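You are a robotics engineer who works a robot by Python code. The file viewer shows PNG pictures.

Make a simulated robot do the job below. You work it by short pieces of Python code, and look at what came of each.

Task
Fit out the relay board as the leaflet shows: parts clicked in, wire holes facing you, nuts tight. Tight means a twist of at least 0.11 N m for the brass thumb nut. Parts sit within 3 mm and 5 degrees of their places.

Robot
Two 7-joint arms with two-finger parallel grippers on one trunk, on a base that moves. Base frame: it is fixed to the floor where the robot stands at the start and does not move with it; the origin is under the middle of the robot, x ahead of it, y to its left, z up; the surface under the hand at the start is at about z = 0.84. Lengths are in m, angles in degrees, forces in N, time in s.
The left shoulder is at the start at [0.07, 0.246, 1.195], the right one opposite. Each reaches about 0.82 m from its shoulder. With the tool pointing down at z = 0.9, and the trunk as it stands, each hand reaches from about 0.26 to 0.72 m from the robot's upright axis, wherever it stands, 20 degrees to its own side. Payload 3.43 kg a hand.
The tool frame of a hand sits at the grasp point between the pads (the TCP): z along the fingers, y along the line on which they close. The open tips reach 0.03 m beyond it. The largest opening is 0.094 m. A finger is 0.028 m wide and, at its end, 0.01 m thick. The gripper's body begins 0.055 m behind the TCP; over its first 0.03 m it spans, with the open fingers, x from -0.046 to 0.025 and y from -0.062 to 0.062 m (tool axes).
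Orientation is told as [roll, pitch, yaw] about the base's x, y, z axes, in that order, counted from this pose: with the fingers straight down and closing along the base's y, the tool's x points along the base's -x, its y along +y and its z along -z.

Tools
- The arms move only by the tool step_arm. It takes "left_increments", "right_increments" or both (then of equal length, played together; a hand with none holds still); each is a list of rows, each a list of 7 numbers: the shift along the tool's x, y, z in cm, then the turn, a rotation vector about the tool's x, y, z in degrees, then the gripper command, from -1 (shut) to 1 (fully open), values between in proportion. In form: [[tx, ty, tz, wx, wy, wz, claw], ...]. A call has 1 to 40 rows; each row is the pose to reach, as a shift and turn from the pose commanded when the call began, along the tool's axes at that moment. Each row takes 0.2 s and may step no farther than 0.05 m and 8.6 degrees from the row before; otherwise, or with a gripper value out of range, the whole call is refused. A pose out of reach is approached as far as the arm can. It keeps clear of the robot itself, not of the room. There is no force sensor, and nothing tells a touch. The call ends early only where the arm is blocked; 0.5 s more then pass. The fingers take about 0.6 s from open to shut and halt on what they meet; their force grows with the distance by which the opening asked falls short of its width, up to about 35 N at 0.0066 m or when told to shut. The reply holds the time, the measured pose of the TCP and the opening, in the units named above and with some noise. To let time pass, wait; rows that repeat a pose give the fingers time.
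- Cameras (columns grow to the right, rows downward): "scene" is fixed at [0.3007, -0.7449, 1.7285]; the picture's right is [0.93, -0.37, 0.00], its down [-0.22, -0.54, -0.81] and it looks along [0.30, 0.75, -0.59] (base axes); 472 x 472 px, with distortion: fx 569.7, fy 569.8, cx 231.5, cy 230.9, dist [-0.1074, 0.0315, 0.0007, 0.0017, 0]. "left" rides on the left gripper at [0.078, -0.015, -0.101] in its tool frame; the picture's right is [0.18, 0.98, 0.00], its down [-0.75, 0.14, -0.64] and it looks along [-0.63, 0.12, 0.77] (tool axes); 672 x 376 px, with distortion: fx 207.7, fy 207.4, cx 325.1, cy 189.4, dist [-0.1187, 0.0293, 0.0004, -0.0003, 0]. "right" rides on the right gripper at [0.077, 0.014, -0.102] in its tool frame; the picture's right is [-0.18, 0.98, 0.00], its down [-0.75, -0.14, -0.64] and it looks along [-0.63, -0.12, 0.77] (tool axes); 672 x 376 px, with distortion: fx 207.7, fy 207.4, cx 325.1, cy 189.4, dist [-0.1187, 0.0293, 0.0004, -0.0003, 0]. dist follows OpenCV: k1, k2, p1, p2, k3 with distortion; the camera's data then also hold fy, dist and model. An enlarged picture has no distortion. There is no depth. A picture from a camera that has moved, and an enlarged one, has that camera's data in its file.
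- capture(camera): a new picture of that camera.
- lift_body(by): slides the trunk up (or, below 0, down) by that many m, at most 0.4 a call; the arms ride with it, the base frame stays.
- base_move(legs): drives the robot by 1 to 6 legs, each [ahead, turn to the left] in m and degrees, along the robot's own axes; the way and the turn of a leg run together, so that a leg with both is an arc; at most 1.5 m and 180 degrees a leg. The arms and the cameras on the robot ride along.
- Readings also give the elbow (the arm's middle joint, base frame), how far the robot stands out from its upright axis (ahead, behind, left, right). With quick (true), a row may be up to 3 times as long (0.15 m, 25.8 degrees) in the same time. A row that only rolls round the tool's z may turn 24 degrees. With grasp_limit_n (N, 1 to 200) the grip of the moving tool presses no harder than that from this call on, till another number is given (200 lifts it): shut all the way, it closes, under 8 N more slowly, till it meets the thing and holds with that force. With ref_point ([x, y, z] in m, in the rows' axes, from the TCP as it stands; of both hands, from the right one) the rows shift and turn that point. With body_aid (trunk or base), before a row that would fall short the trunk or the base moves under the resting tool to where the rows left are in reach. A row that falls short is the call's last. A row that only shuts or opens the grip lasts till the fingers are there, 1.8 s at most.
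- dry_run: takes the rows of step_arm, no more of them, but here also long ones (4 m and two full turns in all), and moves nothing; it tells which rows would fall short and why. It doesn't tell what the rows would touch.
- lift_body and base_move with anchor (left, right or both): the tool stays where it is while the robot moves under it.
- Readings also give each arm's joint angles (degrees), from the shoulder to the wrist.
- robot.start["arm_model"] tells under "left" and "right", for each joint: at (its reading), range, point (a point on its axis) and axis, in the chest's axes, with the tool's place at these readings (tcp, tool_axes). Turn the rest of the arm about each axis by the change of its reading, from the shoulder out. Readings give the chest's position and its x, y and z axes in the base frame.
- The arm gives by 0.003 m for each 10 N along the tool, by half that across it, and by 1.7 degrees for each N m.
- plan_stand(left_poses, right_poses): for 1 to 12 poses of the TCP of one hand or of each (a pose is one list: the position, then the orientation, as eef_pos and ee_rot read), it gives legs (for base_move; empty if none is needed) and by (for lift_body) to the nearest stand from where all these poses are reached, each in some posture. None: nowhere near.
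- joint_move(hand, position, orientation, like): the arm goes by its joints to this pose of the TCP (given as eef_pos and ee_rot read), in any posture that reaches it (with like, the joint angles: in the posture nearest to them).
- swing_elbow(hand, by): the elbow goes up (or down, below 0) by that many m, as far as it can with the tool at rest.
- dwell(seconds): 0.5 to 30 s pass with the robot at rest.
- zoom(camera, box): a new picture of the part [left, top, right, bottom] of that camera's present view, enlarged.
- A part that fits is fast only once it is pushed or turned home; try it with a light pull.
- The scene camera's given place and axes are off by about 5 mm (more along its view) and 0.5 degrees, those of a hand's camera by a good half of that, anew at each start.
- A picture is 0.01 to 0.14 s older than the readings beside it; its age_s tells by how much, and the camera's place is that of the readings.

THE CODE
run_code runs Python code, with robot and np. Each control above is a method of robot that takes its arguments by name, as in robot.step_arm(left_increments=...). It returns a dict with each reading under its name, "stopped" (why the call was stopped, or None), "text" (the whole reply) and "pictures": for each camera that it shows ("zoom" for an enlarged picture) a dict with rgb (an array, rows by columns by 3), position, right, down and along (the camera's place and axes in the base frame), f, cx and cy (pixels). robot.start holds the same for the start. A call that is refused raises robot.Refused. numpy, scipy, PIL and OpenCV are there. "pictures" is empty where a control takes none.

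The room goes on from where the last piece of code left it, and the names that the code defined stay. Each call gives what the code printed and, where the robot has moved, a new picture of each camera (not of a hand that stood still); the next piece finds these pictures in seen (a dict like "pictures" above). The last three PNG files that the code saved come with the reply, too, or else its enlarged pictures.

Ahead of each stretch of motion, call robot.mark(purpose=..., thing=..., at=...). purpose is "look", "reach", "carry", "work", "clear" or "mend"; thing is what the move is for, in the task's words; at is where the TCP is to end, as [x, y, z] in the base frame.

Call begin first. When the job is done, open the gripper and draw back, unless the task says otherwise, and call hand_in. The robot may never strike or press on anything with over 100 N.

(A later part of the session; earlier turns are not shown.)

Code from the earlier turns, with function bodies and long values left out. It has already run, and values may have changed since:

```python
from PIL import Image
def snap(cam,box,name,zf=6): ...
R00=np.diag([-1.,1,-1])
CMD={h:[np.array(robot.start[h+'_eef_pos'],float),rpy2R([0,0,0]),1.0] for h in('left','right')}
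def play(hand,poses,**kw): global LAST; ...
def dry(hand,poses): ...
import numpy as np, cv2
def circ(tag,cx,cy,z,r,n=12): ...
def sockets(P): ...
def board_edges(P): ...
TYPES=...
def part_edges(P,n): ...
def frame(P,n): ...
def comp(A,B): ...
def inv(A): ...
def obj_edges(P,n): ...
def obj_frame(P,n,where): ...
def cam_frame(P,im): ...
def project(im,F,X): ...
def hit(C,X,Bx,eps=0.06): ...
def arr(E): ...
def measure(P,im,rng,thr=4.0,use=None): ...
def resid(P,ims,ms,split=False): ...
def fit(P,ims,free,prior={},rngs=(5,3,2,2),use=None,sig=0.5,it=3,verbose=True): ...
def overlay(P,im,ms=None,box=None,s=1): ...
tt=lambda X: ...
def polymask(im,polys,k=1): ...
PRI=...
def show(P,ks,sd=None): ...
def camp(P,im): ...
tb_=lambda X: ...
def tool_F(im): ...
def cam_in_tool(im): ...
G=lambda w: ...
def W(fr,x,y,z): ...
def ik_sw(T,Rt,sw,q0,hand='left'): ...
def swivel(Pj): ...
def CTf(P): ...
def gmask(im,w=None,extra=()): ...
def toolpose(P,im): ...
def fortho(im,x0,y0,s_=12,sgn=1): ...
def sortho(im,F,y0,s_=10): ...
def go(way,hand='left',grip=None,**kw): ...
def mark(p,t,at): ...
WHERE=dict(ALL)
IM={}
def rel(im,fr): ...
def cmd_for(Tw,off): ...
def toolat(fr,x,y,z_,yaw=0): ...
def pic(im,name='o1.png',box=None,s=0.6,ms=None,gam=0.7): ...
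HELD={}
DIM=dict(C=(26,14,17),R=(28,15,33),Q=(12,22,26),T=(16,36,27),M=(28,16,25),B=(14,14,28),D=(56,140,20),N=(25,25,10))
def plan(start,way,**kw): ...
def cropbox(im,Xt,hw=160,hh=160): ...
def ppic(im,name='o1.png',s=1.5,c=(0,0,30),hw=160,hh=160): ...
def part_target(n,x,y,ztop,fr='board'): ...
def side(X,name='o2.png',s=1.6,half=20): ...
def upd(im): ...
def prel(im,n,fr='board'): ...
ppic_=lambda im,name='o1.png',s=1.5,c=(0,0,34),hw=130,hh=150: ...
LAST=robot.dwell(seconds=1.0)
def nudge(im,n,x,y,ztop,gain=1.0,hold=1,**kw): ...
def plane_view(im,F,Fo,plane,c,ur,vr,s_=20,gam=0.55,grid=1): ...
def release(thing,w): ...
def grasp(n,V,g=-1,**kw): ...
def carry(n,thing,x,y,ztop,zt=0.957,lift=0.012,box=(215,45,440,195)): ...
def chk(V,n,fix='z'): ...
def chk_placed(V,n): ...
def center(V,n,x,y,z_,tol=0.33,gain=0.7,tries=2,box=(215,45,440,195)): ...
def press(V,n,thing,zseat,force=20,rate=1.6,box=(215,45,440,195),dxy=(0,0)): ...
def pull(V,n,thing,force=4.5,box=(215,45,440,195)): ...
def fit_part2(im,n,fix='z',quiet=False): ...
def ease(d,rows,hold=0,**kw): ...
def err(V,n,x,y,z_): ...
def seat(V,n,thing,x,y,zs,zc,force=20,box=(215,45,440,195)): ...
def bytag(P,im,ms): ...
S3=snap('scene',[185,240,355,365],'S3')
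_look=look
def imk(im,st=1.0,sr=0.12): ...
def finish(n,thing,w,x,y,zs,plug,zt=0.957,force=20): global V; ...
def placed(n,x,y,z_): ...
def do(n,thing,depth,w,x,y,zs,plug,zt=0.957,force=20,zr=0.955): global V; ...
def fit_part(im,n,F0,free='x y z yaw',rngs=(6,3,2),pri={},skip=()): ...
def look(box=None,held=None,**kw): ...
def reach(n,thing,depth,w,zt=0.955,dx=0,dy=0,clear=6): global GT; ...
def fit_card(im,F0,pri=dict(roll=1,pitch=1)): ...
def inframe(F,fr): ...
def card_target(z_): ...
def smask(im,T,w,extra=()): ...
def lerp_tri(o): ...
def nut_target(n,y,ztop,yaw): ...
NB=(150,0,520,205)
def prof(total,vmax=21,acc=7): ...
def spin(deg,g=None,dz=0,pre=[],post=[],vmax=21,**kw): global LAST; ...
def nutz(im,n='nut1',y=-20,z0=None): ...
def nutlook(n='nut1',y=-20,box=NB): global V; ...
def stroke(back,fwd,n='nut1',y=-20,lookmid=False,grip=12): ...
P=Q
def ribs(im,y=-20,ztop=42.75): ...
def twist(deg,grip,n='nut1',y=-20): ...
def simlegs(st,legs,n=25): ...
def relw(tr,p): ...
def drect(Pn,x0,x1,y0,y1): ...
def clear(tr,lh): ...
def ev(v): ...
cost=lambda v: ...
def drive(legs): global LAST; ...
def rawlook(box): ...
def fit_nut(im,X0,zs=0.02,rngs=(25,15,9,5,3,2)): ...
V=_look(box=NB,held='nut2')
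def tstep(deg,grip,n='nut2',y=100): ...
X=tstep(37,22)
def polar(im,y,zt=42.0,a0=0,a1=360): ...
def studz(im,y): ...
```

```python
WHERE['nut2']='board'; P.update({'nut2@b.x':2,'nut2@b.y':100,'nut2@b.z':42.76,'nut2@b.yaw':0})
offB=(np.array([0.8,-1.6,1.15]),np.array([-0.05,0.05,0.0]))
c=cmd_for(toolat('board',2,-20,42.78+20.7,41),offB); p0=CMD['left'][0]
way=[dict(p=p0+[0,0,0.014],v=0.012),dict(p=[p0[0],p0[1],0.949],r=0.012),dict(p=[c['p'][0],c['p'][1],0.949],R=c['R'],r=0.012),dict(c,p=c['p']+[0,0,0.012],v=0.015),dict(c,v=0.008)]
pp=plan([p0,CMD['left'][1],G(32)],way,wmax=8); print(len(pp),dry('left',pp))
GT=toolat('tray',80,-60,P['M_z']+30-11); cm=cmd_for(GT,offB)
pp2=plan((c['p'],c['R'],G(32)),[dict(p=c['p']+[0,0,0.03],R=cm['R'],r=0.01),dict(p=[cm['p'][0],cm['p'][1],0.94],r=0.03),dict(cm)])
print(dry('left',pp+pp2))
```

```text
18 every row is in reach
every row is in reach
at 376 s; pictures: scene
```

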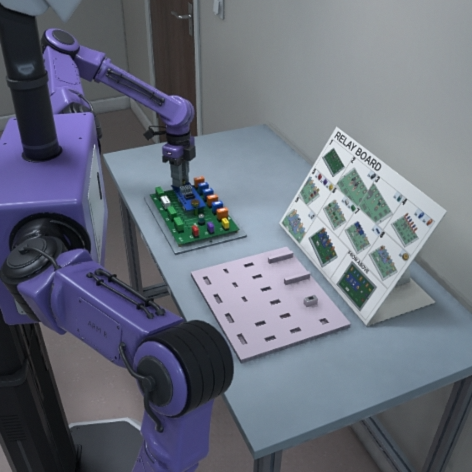

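```python
mark('clear','far brass thumb nut',p0+[0,0,0.025]); play('left',[(p0,CMD['left'][1],G(33))])
mark('reach','near brass thumb nut',c['p'])
r=go(way[:3]+[dict(c,p=c['p']+[0,0,0.014],v=0.012)],wmax=8); print(r['left_joint angles'],r['left_elbow'])
V=_look(box=NB); print(rel(V,'board')); pic(V,ms=V['ms'],s=0.3)
```

```text
t 376.4 rows 1 meas [0.6912, 0.6061, 0.922] [-0.1, -0.2, -51.1] w 0.0326 meas-cmd mm [-0.5  0.1 -0.2]
t 380.1 rows 16 meas [0.6943, 0.4863, 0.9378] [0.2, -0.1, 41.8] w 0.0326 meas-cmd mm [0.4 0.3 1. ]
[40.2, 102.9, 122.0, 132.2, -69.9, -84.3, 113.1] [0.4558, 0.6947, 1.2371]
V135 n 1041 mad 0.31 inl 0.82 sd 0.03 cmd-true [ 1.21 -2.05  0.98] [-0.26 -0.09  0.18]
(array([  1.5959, -19.5403,  77.6542]), array([ 0.2478, -0.0413, 40.8218]))
at 380 s; pictures: scene, left, o1.png
```

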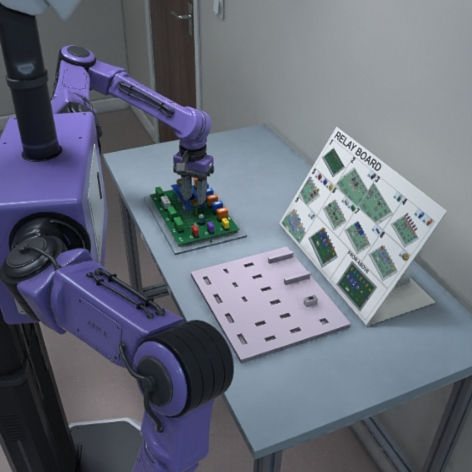

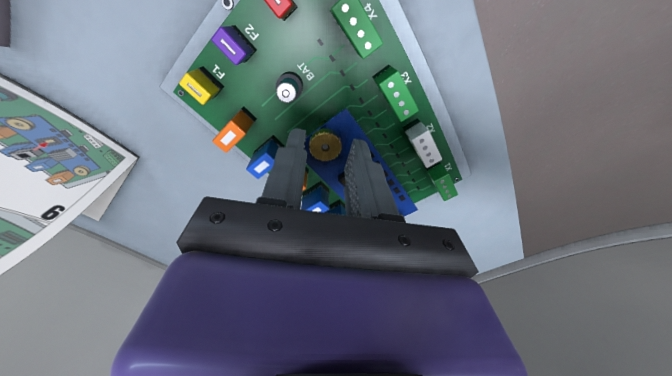

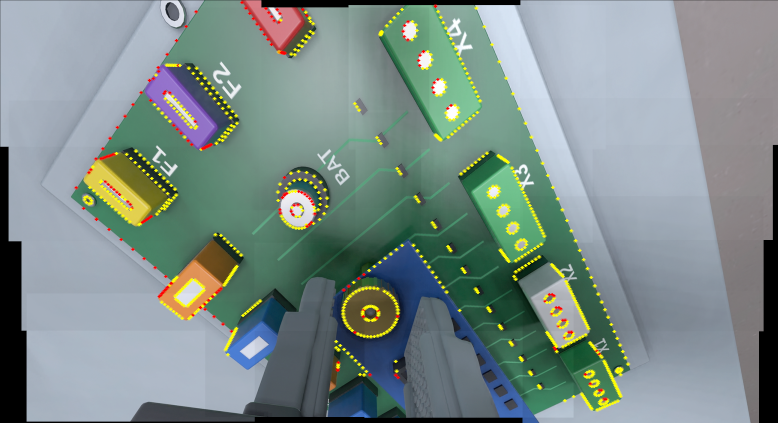

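```python
p0,R_t,g=CMD['left']; p1=p0+np.array([0.3,-0.3,-14.2])/1000
pp=plan(CMD['left'],[dict(p=p1,v=0.008)]); mark('reach','near brass thumb nut',p1)
play('left',pp+[(p1,R_t,-1)],grasp_limit_n=22)
HELD['nut1']=(R00.copy(),np.array([0,0,20.7])); nutlook('nut1',-20); Va=V
mark('work','tighten the near brass thumb nut',p1)
spin(45,vmax=8,grasp_limit_n=22); nutlook('nut1',-20)
Image.fromarray(np.vstack([polar(i,-20) for i in(IM['V121'],Va,V)])).save('o1.png')
```

```text
t 381.8 rows 4 meas [0.6927, 0.4859, 0.9223] [0.2, -0.1, 42.3] w 0.0231 meas-cmd mm [-1.5  0.2 -0.3]
  V136 nut [  1.98 -19.99  42.8 ] TCP [  1.57 -20.46  62.97] cmd-true [ 1.52 -1.43  1.46] [-0.21 -0.16 -0.26]
t 383.7 rows 7 [0.6929, 0.487, 0.9226] [0.1, -0.2, -2.6] w 0.0237 [43.8, 101.1, 116.3, 131.4, -73.0, -83.3, 68.6]
  V137 nut [  1.99 -19.94  42.73] TCP [  2.22 -19.98  62.83] cmd-true [ 0.88 -1.93  1.6 ] [-0.15  0.11 -0.33]
at 384 s; pictures: scene, left, o1.png
```

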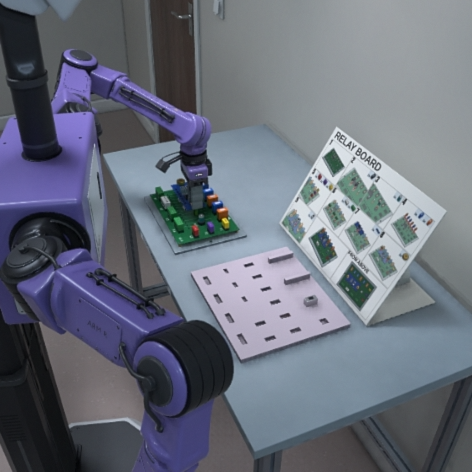

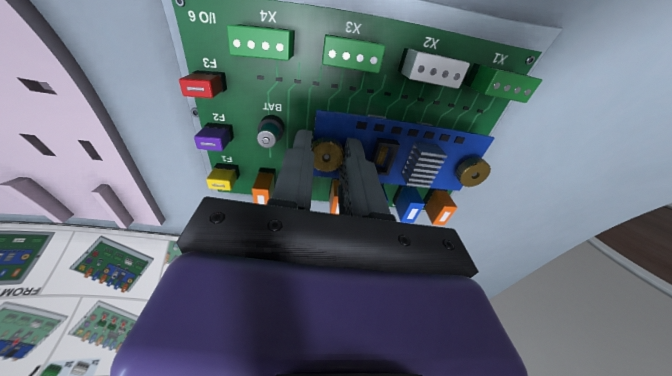

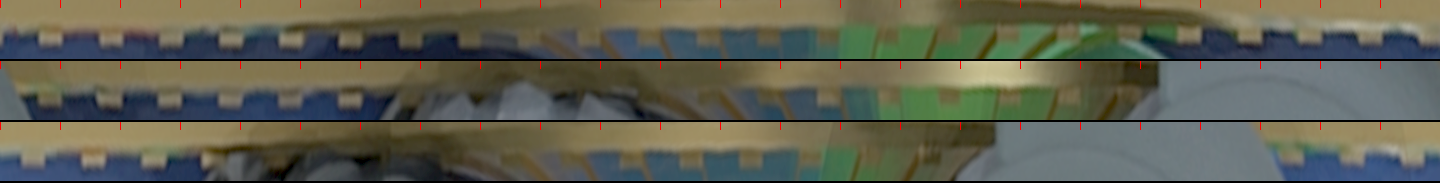

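```python
p0,R_t,g=CMD['left']; mark('clear','near brass thumb nut',p0+[0,0,0.025]); play('left',[(p0,R_t,G(32))],grasp_limit_n=200)
WHERE['pkcard']=None
offT=(np.array([0.9,-1.6,1.2]),np.array([-0.1,0.0,-0.1]))
V=reach('mod','grey module',7.5,25,zt=0.947); pic(V,ms=V['ms'],s=0.3)
```

```text
t 384.3 rows 1 meas [0.693, 0.487, 0.9225] [0.1, -0.2, -2.6] w 0.0317 meas-cmd mm [-1.2  1.3 -0.1]
t 388.3 rows 17 meas [0.8187, 0.0631, 0.8895] [0.1, -0.1, 0.6] w 0.0249 meas-cmd mm [-1.3 -0.1 -1.2]
V138 n 453 mad 0.14 inl 0.94 sd 0.02 cmd-true [ 1.41 -0.77  2.05] [-0.24 -0.03  0.27]
  tool-goal [-0.51 -0.83 -0.85] [ 0.15  0.03 -0.37] [64.2, 7.5, 109.8, 65.4, -82.5, -113.7, 104.5]
at 388 s; pictures: scene, left, o1.png
```

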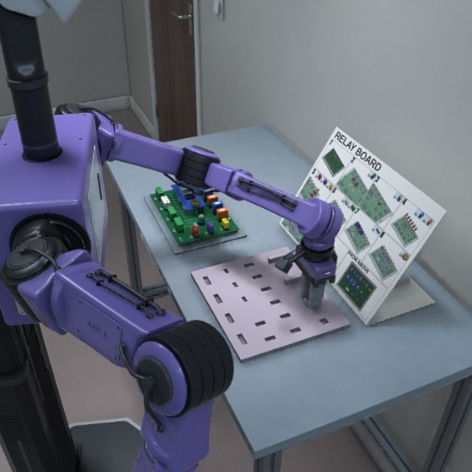

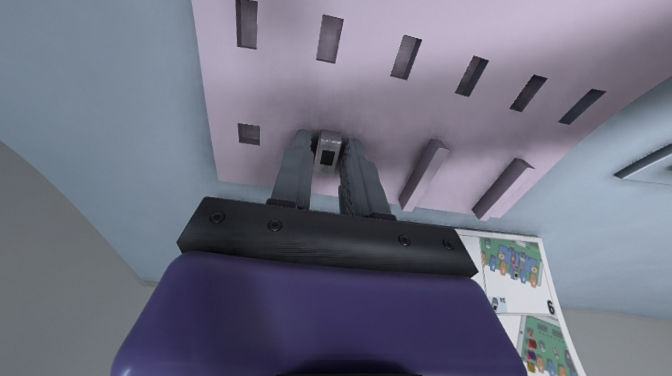

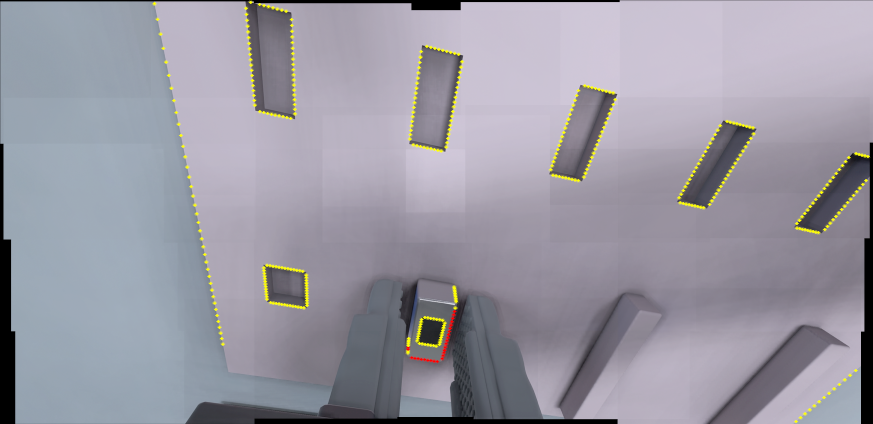

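```python
GT=(GT[0],GT[1]+[0,0,0.2])
V=grasp('mod',V); assert abs(LAST['left_gripper_width']*1000-14)<1.6; DIM['M']=(28,15,25)
offB=(np.array([0.9,-1.7,1.25]),np.array([-0.15,0.0,0.0])); OFFS=np.array([0.95,-1.6,1.25])
MX,MY,MZ=1.9,23.7,53.37
V=carry('mod','grey module',MX,MY,MZ+10,zt=0.968); print(LAST['left_joint angles'])
Q,sd,ms=fit(P,[dict(V,objs={'card':'board'})],['card@b.x','card@b.y'],{},rngs=(3,2)); show(Q,['card@b.x','card@b.y'])
ppic(V,s=1.5,c=(0,0,32),hw=170,hh=150)
p_=side(comp(V['T'],HELD['mod'])[1]-[0,0,20],None)
Image.fromarray(plane_view(p_,cam_frame(P,p_),frame(P,'board'),'y',MY-5,(-18,22),(52,28),16)).save('o2.png')
```

```text
t 389.7 rows 2 meas [0.8186, 0.0635, 0.8911] [0.1, -0.1, 1.2] w 0.0139 meas-cmd mm [-1.4 -0.3 -0.6]
V139 n 381 mad 0.10 inl 1.00 sd 0.03 cmd-true [ 1.69 -1.83  1.47] [-0.22 -0.02 -0.23]
  mod n 14 mad 0.03 in tool [-1.17 -0.46 23.28]
  in tray [0.39 0.42 0.  ]
t 394.0 rows 20 meas [0.6913, 0.5309, 0.9464] [0.1, -0.2, 1.3] w 0.0139 meas-cmd mm [-0.6  0.9  0.3]
V140 n 992 mad 0.28 inl 0.89 sd 0.03 cmd-true [ 0.42 -1.94  1.04] [-0.27  0.   -0.14]
  mod n 22 mad 0.30 in tool [-1.77  0.07 23.28]
   mod top at [ 2.99 24.51 63.59] tool rpy [ 0.12 -0.01  0.14]
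[51.8, 108.9, 111.1, 130.1, -66.9, -83.9, 62.8]
edges 193 mad px 0.34
card@b.x 1.86, card@b.y 39.73
at 394 s; pictures: scene, left, o1.png, o2.png
```

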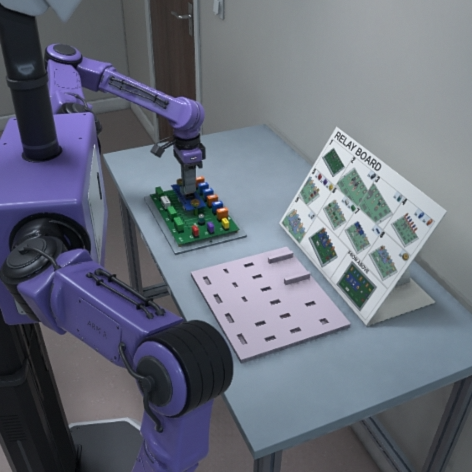

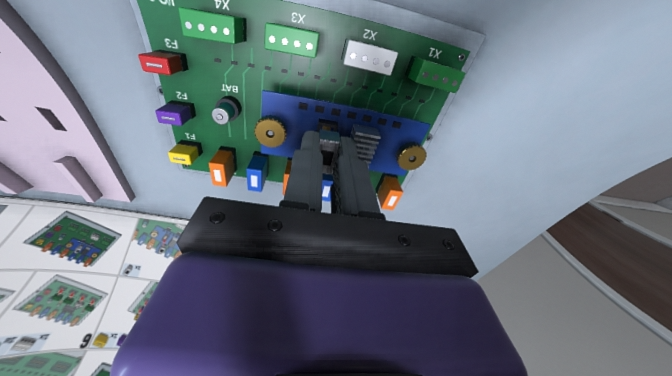

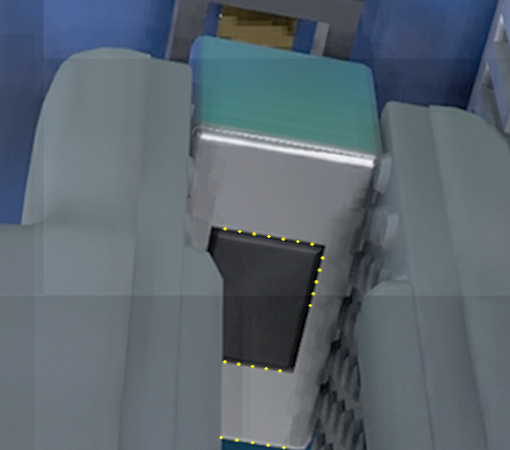

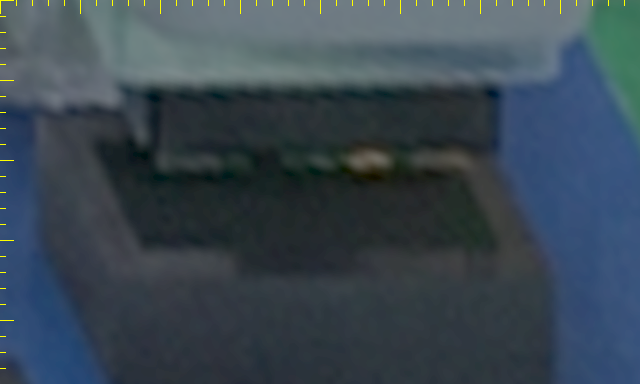

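```python
Fm=comp(V['T'],HELD['mod'])
a=plane_view(V,cam_frame(P,V),Fm,'x',-14,(10,-10),(4,-20),16)
v=IM['V138']; b=plane_view(v,cam_frame(P,v),obj_frame(P,'mod','tray'),'x',-14,(10,-10),(4,-20),16)
v=IM['V139']; c_=plane_view(v,cam_frame(P,v),comp(v['T'],HELD['mod']),'x',-14,(10,-10),(4,-20),16)
d=plane_view(S3,cam_frame(P,S3),obj_frame(P,'mod','tray'),'y',-7.5,(-16,16),(4,-20),16)
e=plane_view(p_,cam_frame(P,p_),Fm,'y',-7.5,(-16,16),(-4,-28),16)
Image.fromarray(np.hstack([a,b,c_])).save('o1.png'); Image.fromarray(np.hstack([d,e])).save('o2.png')
```

```text
at 394 s; pictures: o1.png, o2.png
```

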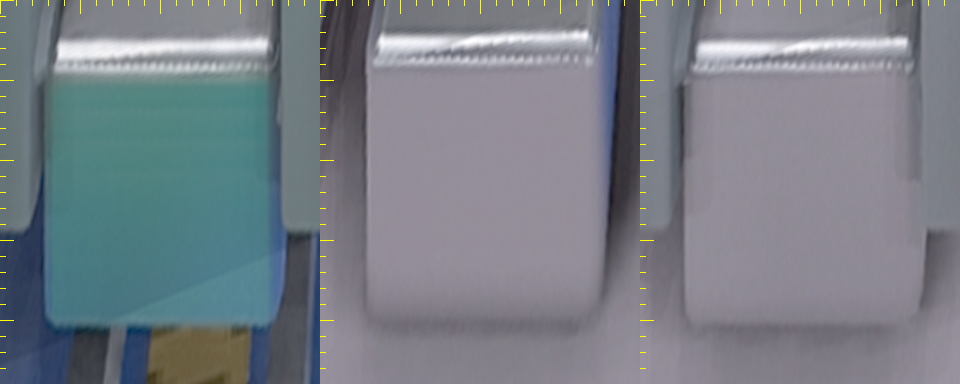

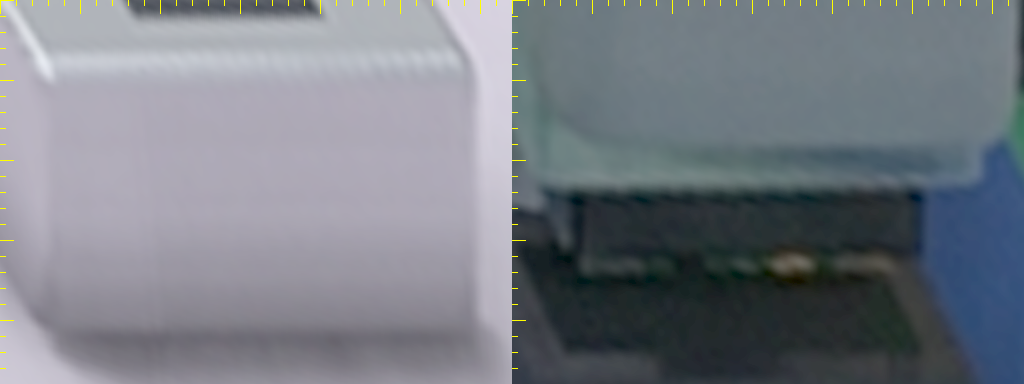

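```python
HELD['mod']=(HELD['mod'][0],np.array([-1.28,0.0,22.45])); prel(V,'mod')
e=err(V,'mod',MX,MY,62.3); d=e+0.5*(OFFS-V['off'][0]); print(d)
mark('carry','grey module',CMD['left'][0]+d/1000)
ease(d,2); V=look(held='mod'); c=prel(V,'mod'); e=err(V,'mod',MX,MY,62.3)
try:
    if np.abs(e[:2]).max()>0.45: ease([0.8*e[0],0.8*e[1],0],2); V=look(held='mod'); c=prel(V,'mod'); e=err(V,'mod',MX,MY,62.3)
    assert np.abs(e[:2]).max()<0.45
    dz=MZ-c[2]-6.0+(1.25-V['off'][0][2]); mark('work','grey module: press home',CMD['left'][0]+[0,0,(MZ-c[2])/1000])
    ease([0.8*e[0],0.8*e[1],dz],8,hold=1); V=look(held='mod'); c=prel(V,'mod'); print('force %.0f'%((1.25-V['off'][0][2])/0.3))
finally:
    Fm=comp(V['T'],HELD['mod']); p_=side(Fm[1]-[0,0,15],None)
    Image.fromarray(np.hstack([plane_view(V,cam_frame(P,V),Fm,'x',-14,(12,-12),(4,-28),13),plane_view(p_,cam_frame(P,p_),Fm,'y',-7.5,(-20,20),(4,-28),13)])).save('o1.png')
```

```text
mod top at [ 2.5  24.44 64.41] tool rpy [ 0.12 -0.01  0.14]
[-0.3326 -0.5713 -2.004 ]
t 394.8 rows 2 meas [0.6906, 0.5304, 0.944] [0.1, -0.1, 1.3] w 0.0139 meas-cmd mm [-1.   1.  -0.1]
V141 n 960 mad 0.27 inl 0.89 sd 0.02 cmd-true [ 0.32 -2.19  1.54] [-0.28 -0.02 -0.13]
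   mod top at [ 2.26 24.12 61.9 ] tool rpy [0.13 0.02 0.13]
t 396.7 rows 9 meas [0.6905, 0.5294, 0.9348] [0.3, -0.3, 1.2] w 0.0139 meas-cmd mm [-0.8  0.3  5.6]
V142 n 885 mad 0.35 inl 0.82 sd 0.02 cmd-true [ 0.74 -2.   -4.44] [-0.44  0.21 -0.13]
   mod top at [ 1.64 23.66 53.07] tool rpy [ 0.29 -0.21  0.13]
force 19
at 397 s; pictures: scene, left, o1.png
```

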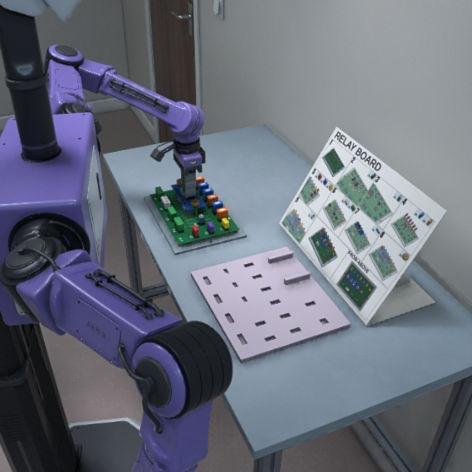

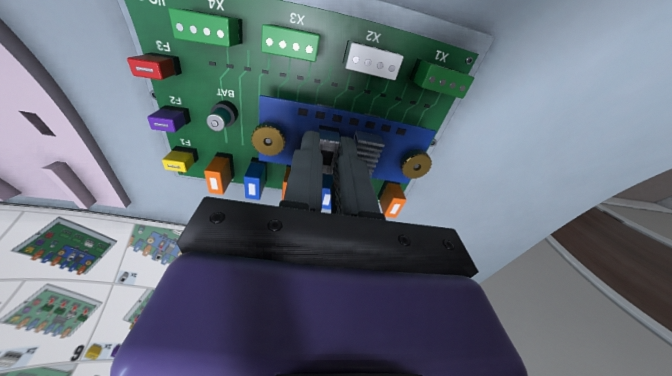

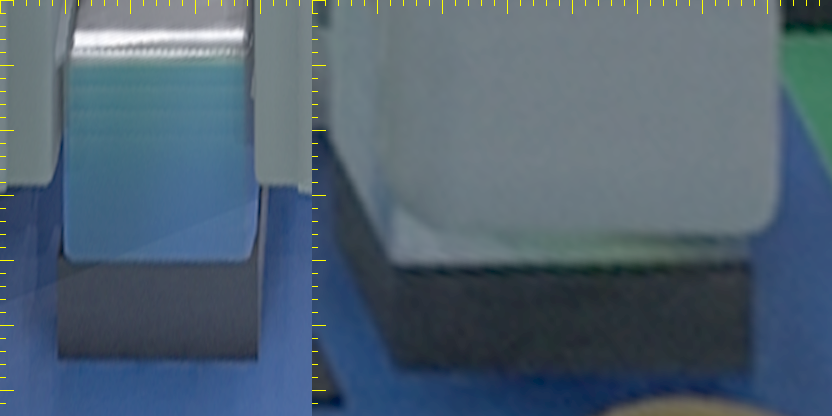

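```python
d=1.25+1.4-V['off'][0][2]; mark('work','grey module: light pull',CMD['left'][0]+[0,0,d/1000])
ease([0,0,d],3); V=look(held='mod'); c2=prel(V,'mod'); print('pull %.1f'%((V['off'][0][2]-1.25)/0.3))
assert abs(c2[2]-c[2])<0.2 and V['off'][0][2]>2.2
release('grey module',20)
WHERE['mod']='board'; P.update({'mod@b.x':1.8,'mod@b.y':23.7,'mod@b.z':53.3,'mod@b.yaw':0}); WHERE['pkmod']='tray'
p0=CMD['left'][0]; tgt=np.array([0.70,0.60,1.09]); mark('clear','relay board',tgt)
go([dict(p=p0+[0,0,0.015],v=0.012),dict(p=p0+[0,0,0.06],r=0.03),dict(p=tgt,g=1.0)]); print(LAST['text'])
V=_look(box=(130,0,400,150)); Image.fromarray(cv2.resize(V['rgb'],None,fx=0.7,fy=0.7,interpolation=cv2.INTER_AREA)).save('o1.png')
S5=snap('scene',[140,165,252,255],'S5'); Image.fromarray(cv2.resize(S5['rgb'],None,fx=1.5,fy=1.5,interpolation=cv2.INTER_CUBIC)).save('o2.png')
```

```text
t 397.6 rows 3 meas [0.6908, 0.5296, 0.9348] [0.1, 0.1, 1.1] w 0.0139 meas-cmd mm [-0.5  0.5 -1.5]
V143 n 885 mad 0.34 inl 0.85 sd 0.02 cmd-true [ 0.49 -2.12  2.64] [-0.3  -0.12 -0.13]
   mod top at [ 1.76 23.73 53.07] tool rpy [0.15 0.12 0.13]
pull 4.6
t 398.2 rows 1 meas [0.6918, 0.5297, 0.9353] [0.1, 0.1, 1.1] w 0.0198 meas-cmd mm [ 0.5  0.6 -0. ]
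t 400.6 rows 9 meas [0.699, 0.6029, 1.0902] [-0.2, -0.2, 1.1] w 0.0937 meas-cmd mm [-1.   2.9  0.2]
time: 400.6
left_eef_pos: [0.699, 0.6029, 1.0902]
left_ee_rot: [-0.2, -0.2, 1.1]
left_gripper_width: 0.0937
left_joint angles: [57.2, 119.2, 127.4, 120.7, -38.4, -107.5, 55.7]
left_elbow: [0.3726, 0.6927, 1.2775]
right_eef_pos: [0.3107, -0.3341, 0.7198]
right_ee_rot: [-0.1, 0.1, 46.2]
right_gripper_width: 0.0937
right_joint angles: [107.4, 46.4, -30.2, 113.4, -63.8, 23.4, -61.0]
right_elbow: [0.4116, -0.3226, 1.2251]
left joints allow a turn about the tool's z of: [270.0, -150.0]
trunk travel left (down, up): [-0.776, 0.064]
robot x, y, heading: [0.2733, 0.1919, -13.5]
stands out: [0.374, 0.272, 0.581, 0.586]
chest position: [0.2744, 0.1897, 1.197]
chest axes: [[0.9711, -0.2386, -0.0001], [0.2386, 0.9711, 0.0], [0.0001, -0.0001, 1.0]]
V144 n 2027 mad 0.29 inl 0.88 sd 0.08 cmd-true [ 0.99 -2.56  1.21] [-0.01  0.2  -0.13]
at 401 s; pictures: scene, left, o1.png, o2.png
```

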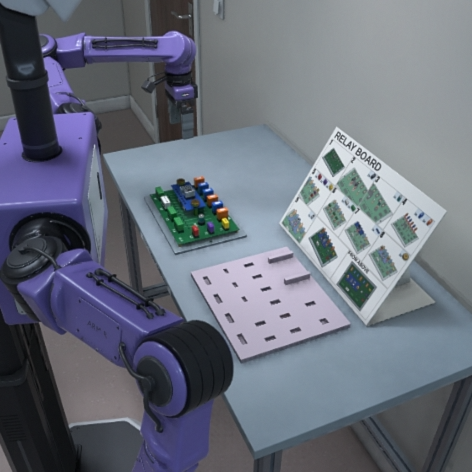

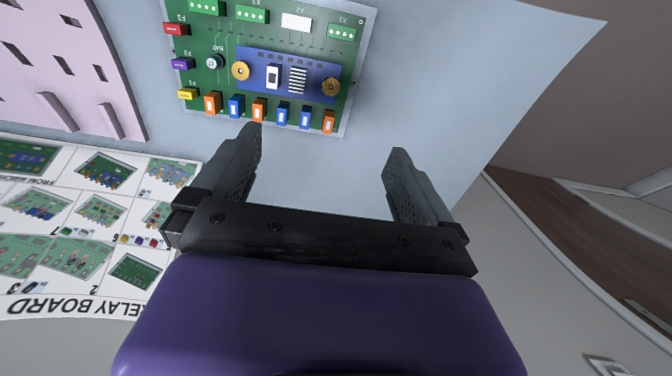

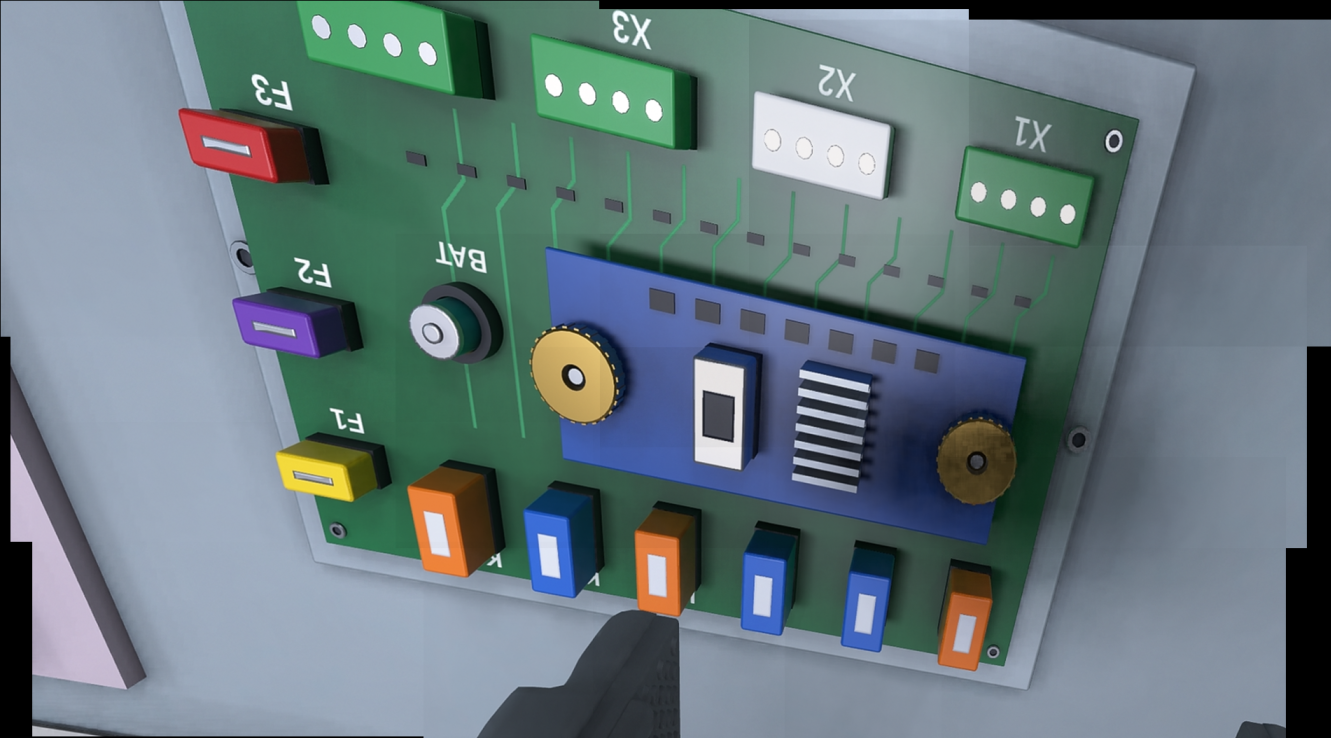

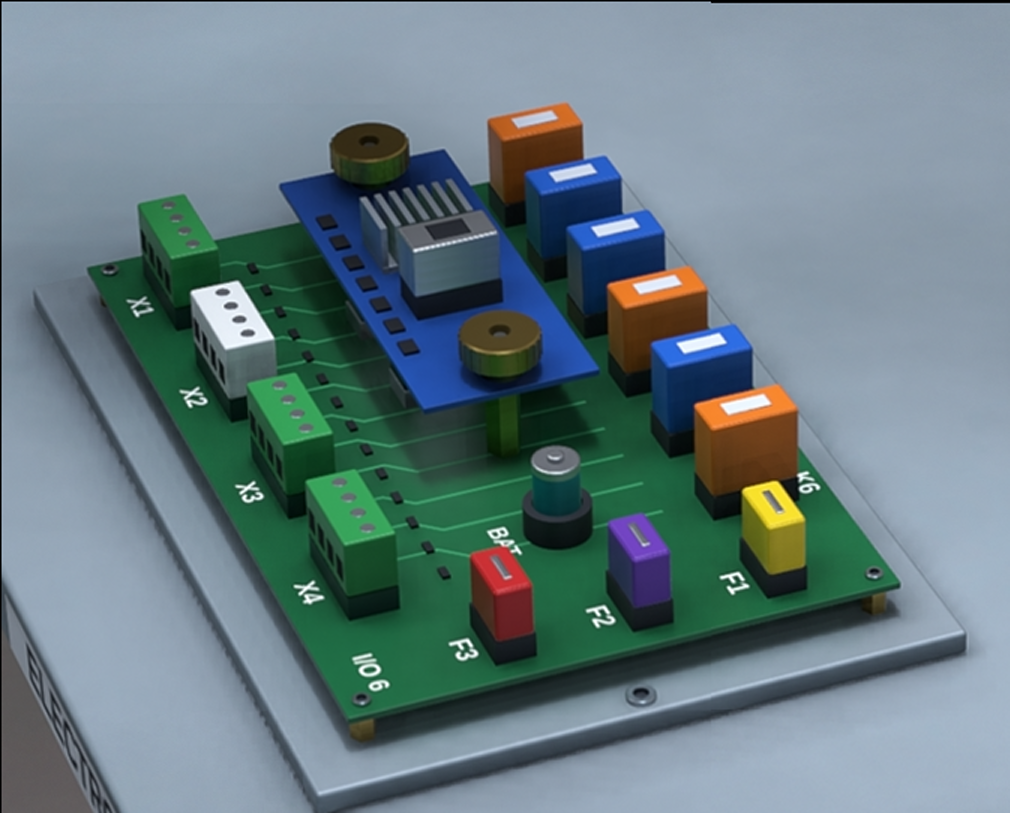

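```python
S5['objs']={n:w for n,w in WHERE.items() if w=='board'}
goal=dict(or3=(60,108),bl3=(60,72),bl2=(60,36),or2=(60,0),bl1=(60,-36),or1=(60,-72),yel=(52,-112),pur=(10,-112),red=(-32,-112),g3=(-62,100),wh=(-62,44),g2=(-62,-12),g1=(-62,-68),bat=(2,-66),card=(2,40),nut1=(2,-20),nut2=(2,100),mod=(2,24))
pk=[n+'@b.'+k_ for n in goal for k_ in('x','y','z','yaw') if not(k_=='yaw' and TYPES[n] in 'BN')]
pr=dict(PRI); pr.update({k_:(P[k_],1.5) for k_ in pk})
Q,sd,ms=fit(P,[S5,V],pk+imk(V),pr,rngs=(5,3,2))
for n,(x,y) in goal.items(): print(n,'off %.1f %.1f'%(Q[n+'@b.x']-x,Q[n+'@b.y']-y),'top %.1f'%Q[n+'@b.z'],'yaw %.1f'%Q[n+'@b.yaw'],end=' | ')
a=robot.start['pictures']['scene']['rgb']; b=seen['scene']['rgb']
print('\nleaflet shift px',cv2.phaseCorrelate(np.float32(a[140:300,330:440,1]),np.float32(b[140:300,330:440,1]))[0])
Image.fromarray(cv2.resize(S5['rgb'],None,fx=0.5,fy=0.5,interpolation=cv2.INTER_AREA)).save('o1.png')
```

```text
edges 3982 mad px 0.19
or3 off 0.4 0.1 top 33.1 yaw -0.5 | bl3 off -0.2 0.0 top 33.3 yaw 0.5 | bl2 off 0.4 0.1 top 33.2 yaw 0.1 | or2 off 0.2 0.0 top 33.2 yaw -0.2 | bl1 off 0.4 0.1 top 33.2 yaw -0.4 | or1 off -0.0 0.0 top 33.2 yaw 0.2 | yel off -0.1 -0.4 top 26.2 yaw -0.6 | pur off 0.1 -0.5 top 26.2 yaw -0.8 | red off -0.0 -0.4 top 26.3 yaw -1.1 | g3 off 0.0 0.0 top 27.2 yaw 0.1 | wh off -0.1 0.1 top 27.2 yaw -0.1 | g2 off 0.0 0.0 top 27.2 yaw -0.2 | g1 off -0.1 0.0 top 27.1 yaw -0.3 | bat off -0.1 0.3 top 25.4 yaw 0.0 | card off -0.2 -0.2 top 28.4 yaw -0.2 | nut1 off -0.0 0.1 top 42.8 yaw 0.0 | nut2 off 0.0 0.1 top 42.9 yaw 0.0 | mod off -0.3 -0.3 top 53.3 yaw 0.4 | 
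leaflet shift px (-0.007913512033276504, -0.013286759651265356)
at 401 s; pictures: o1.png
```

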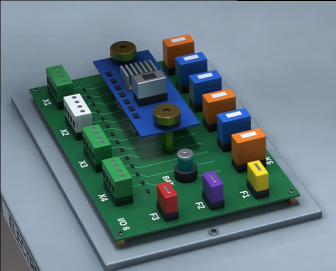

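Request:
hand_in()

```text
Handed in.
```

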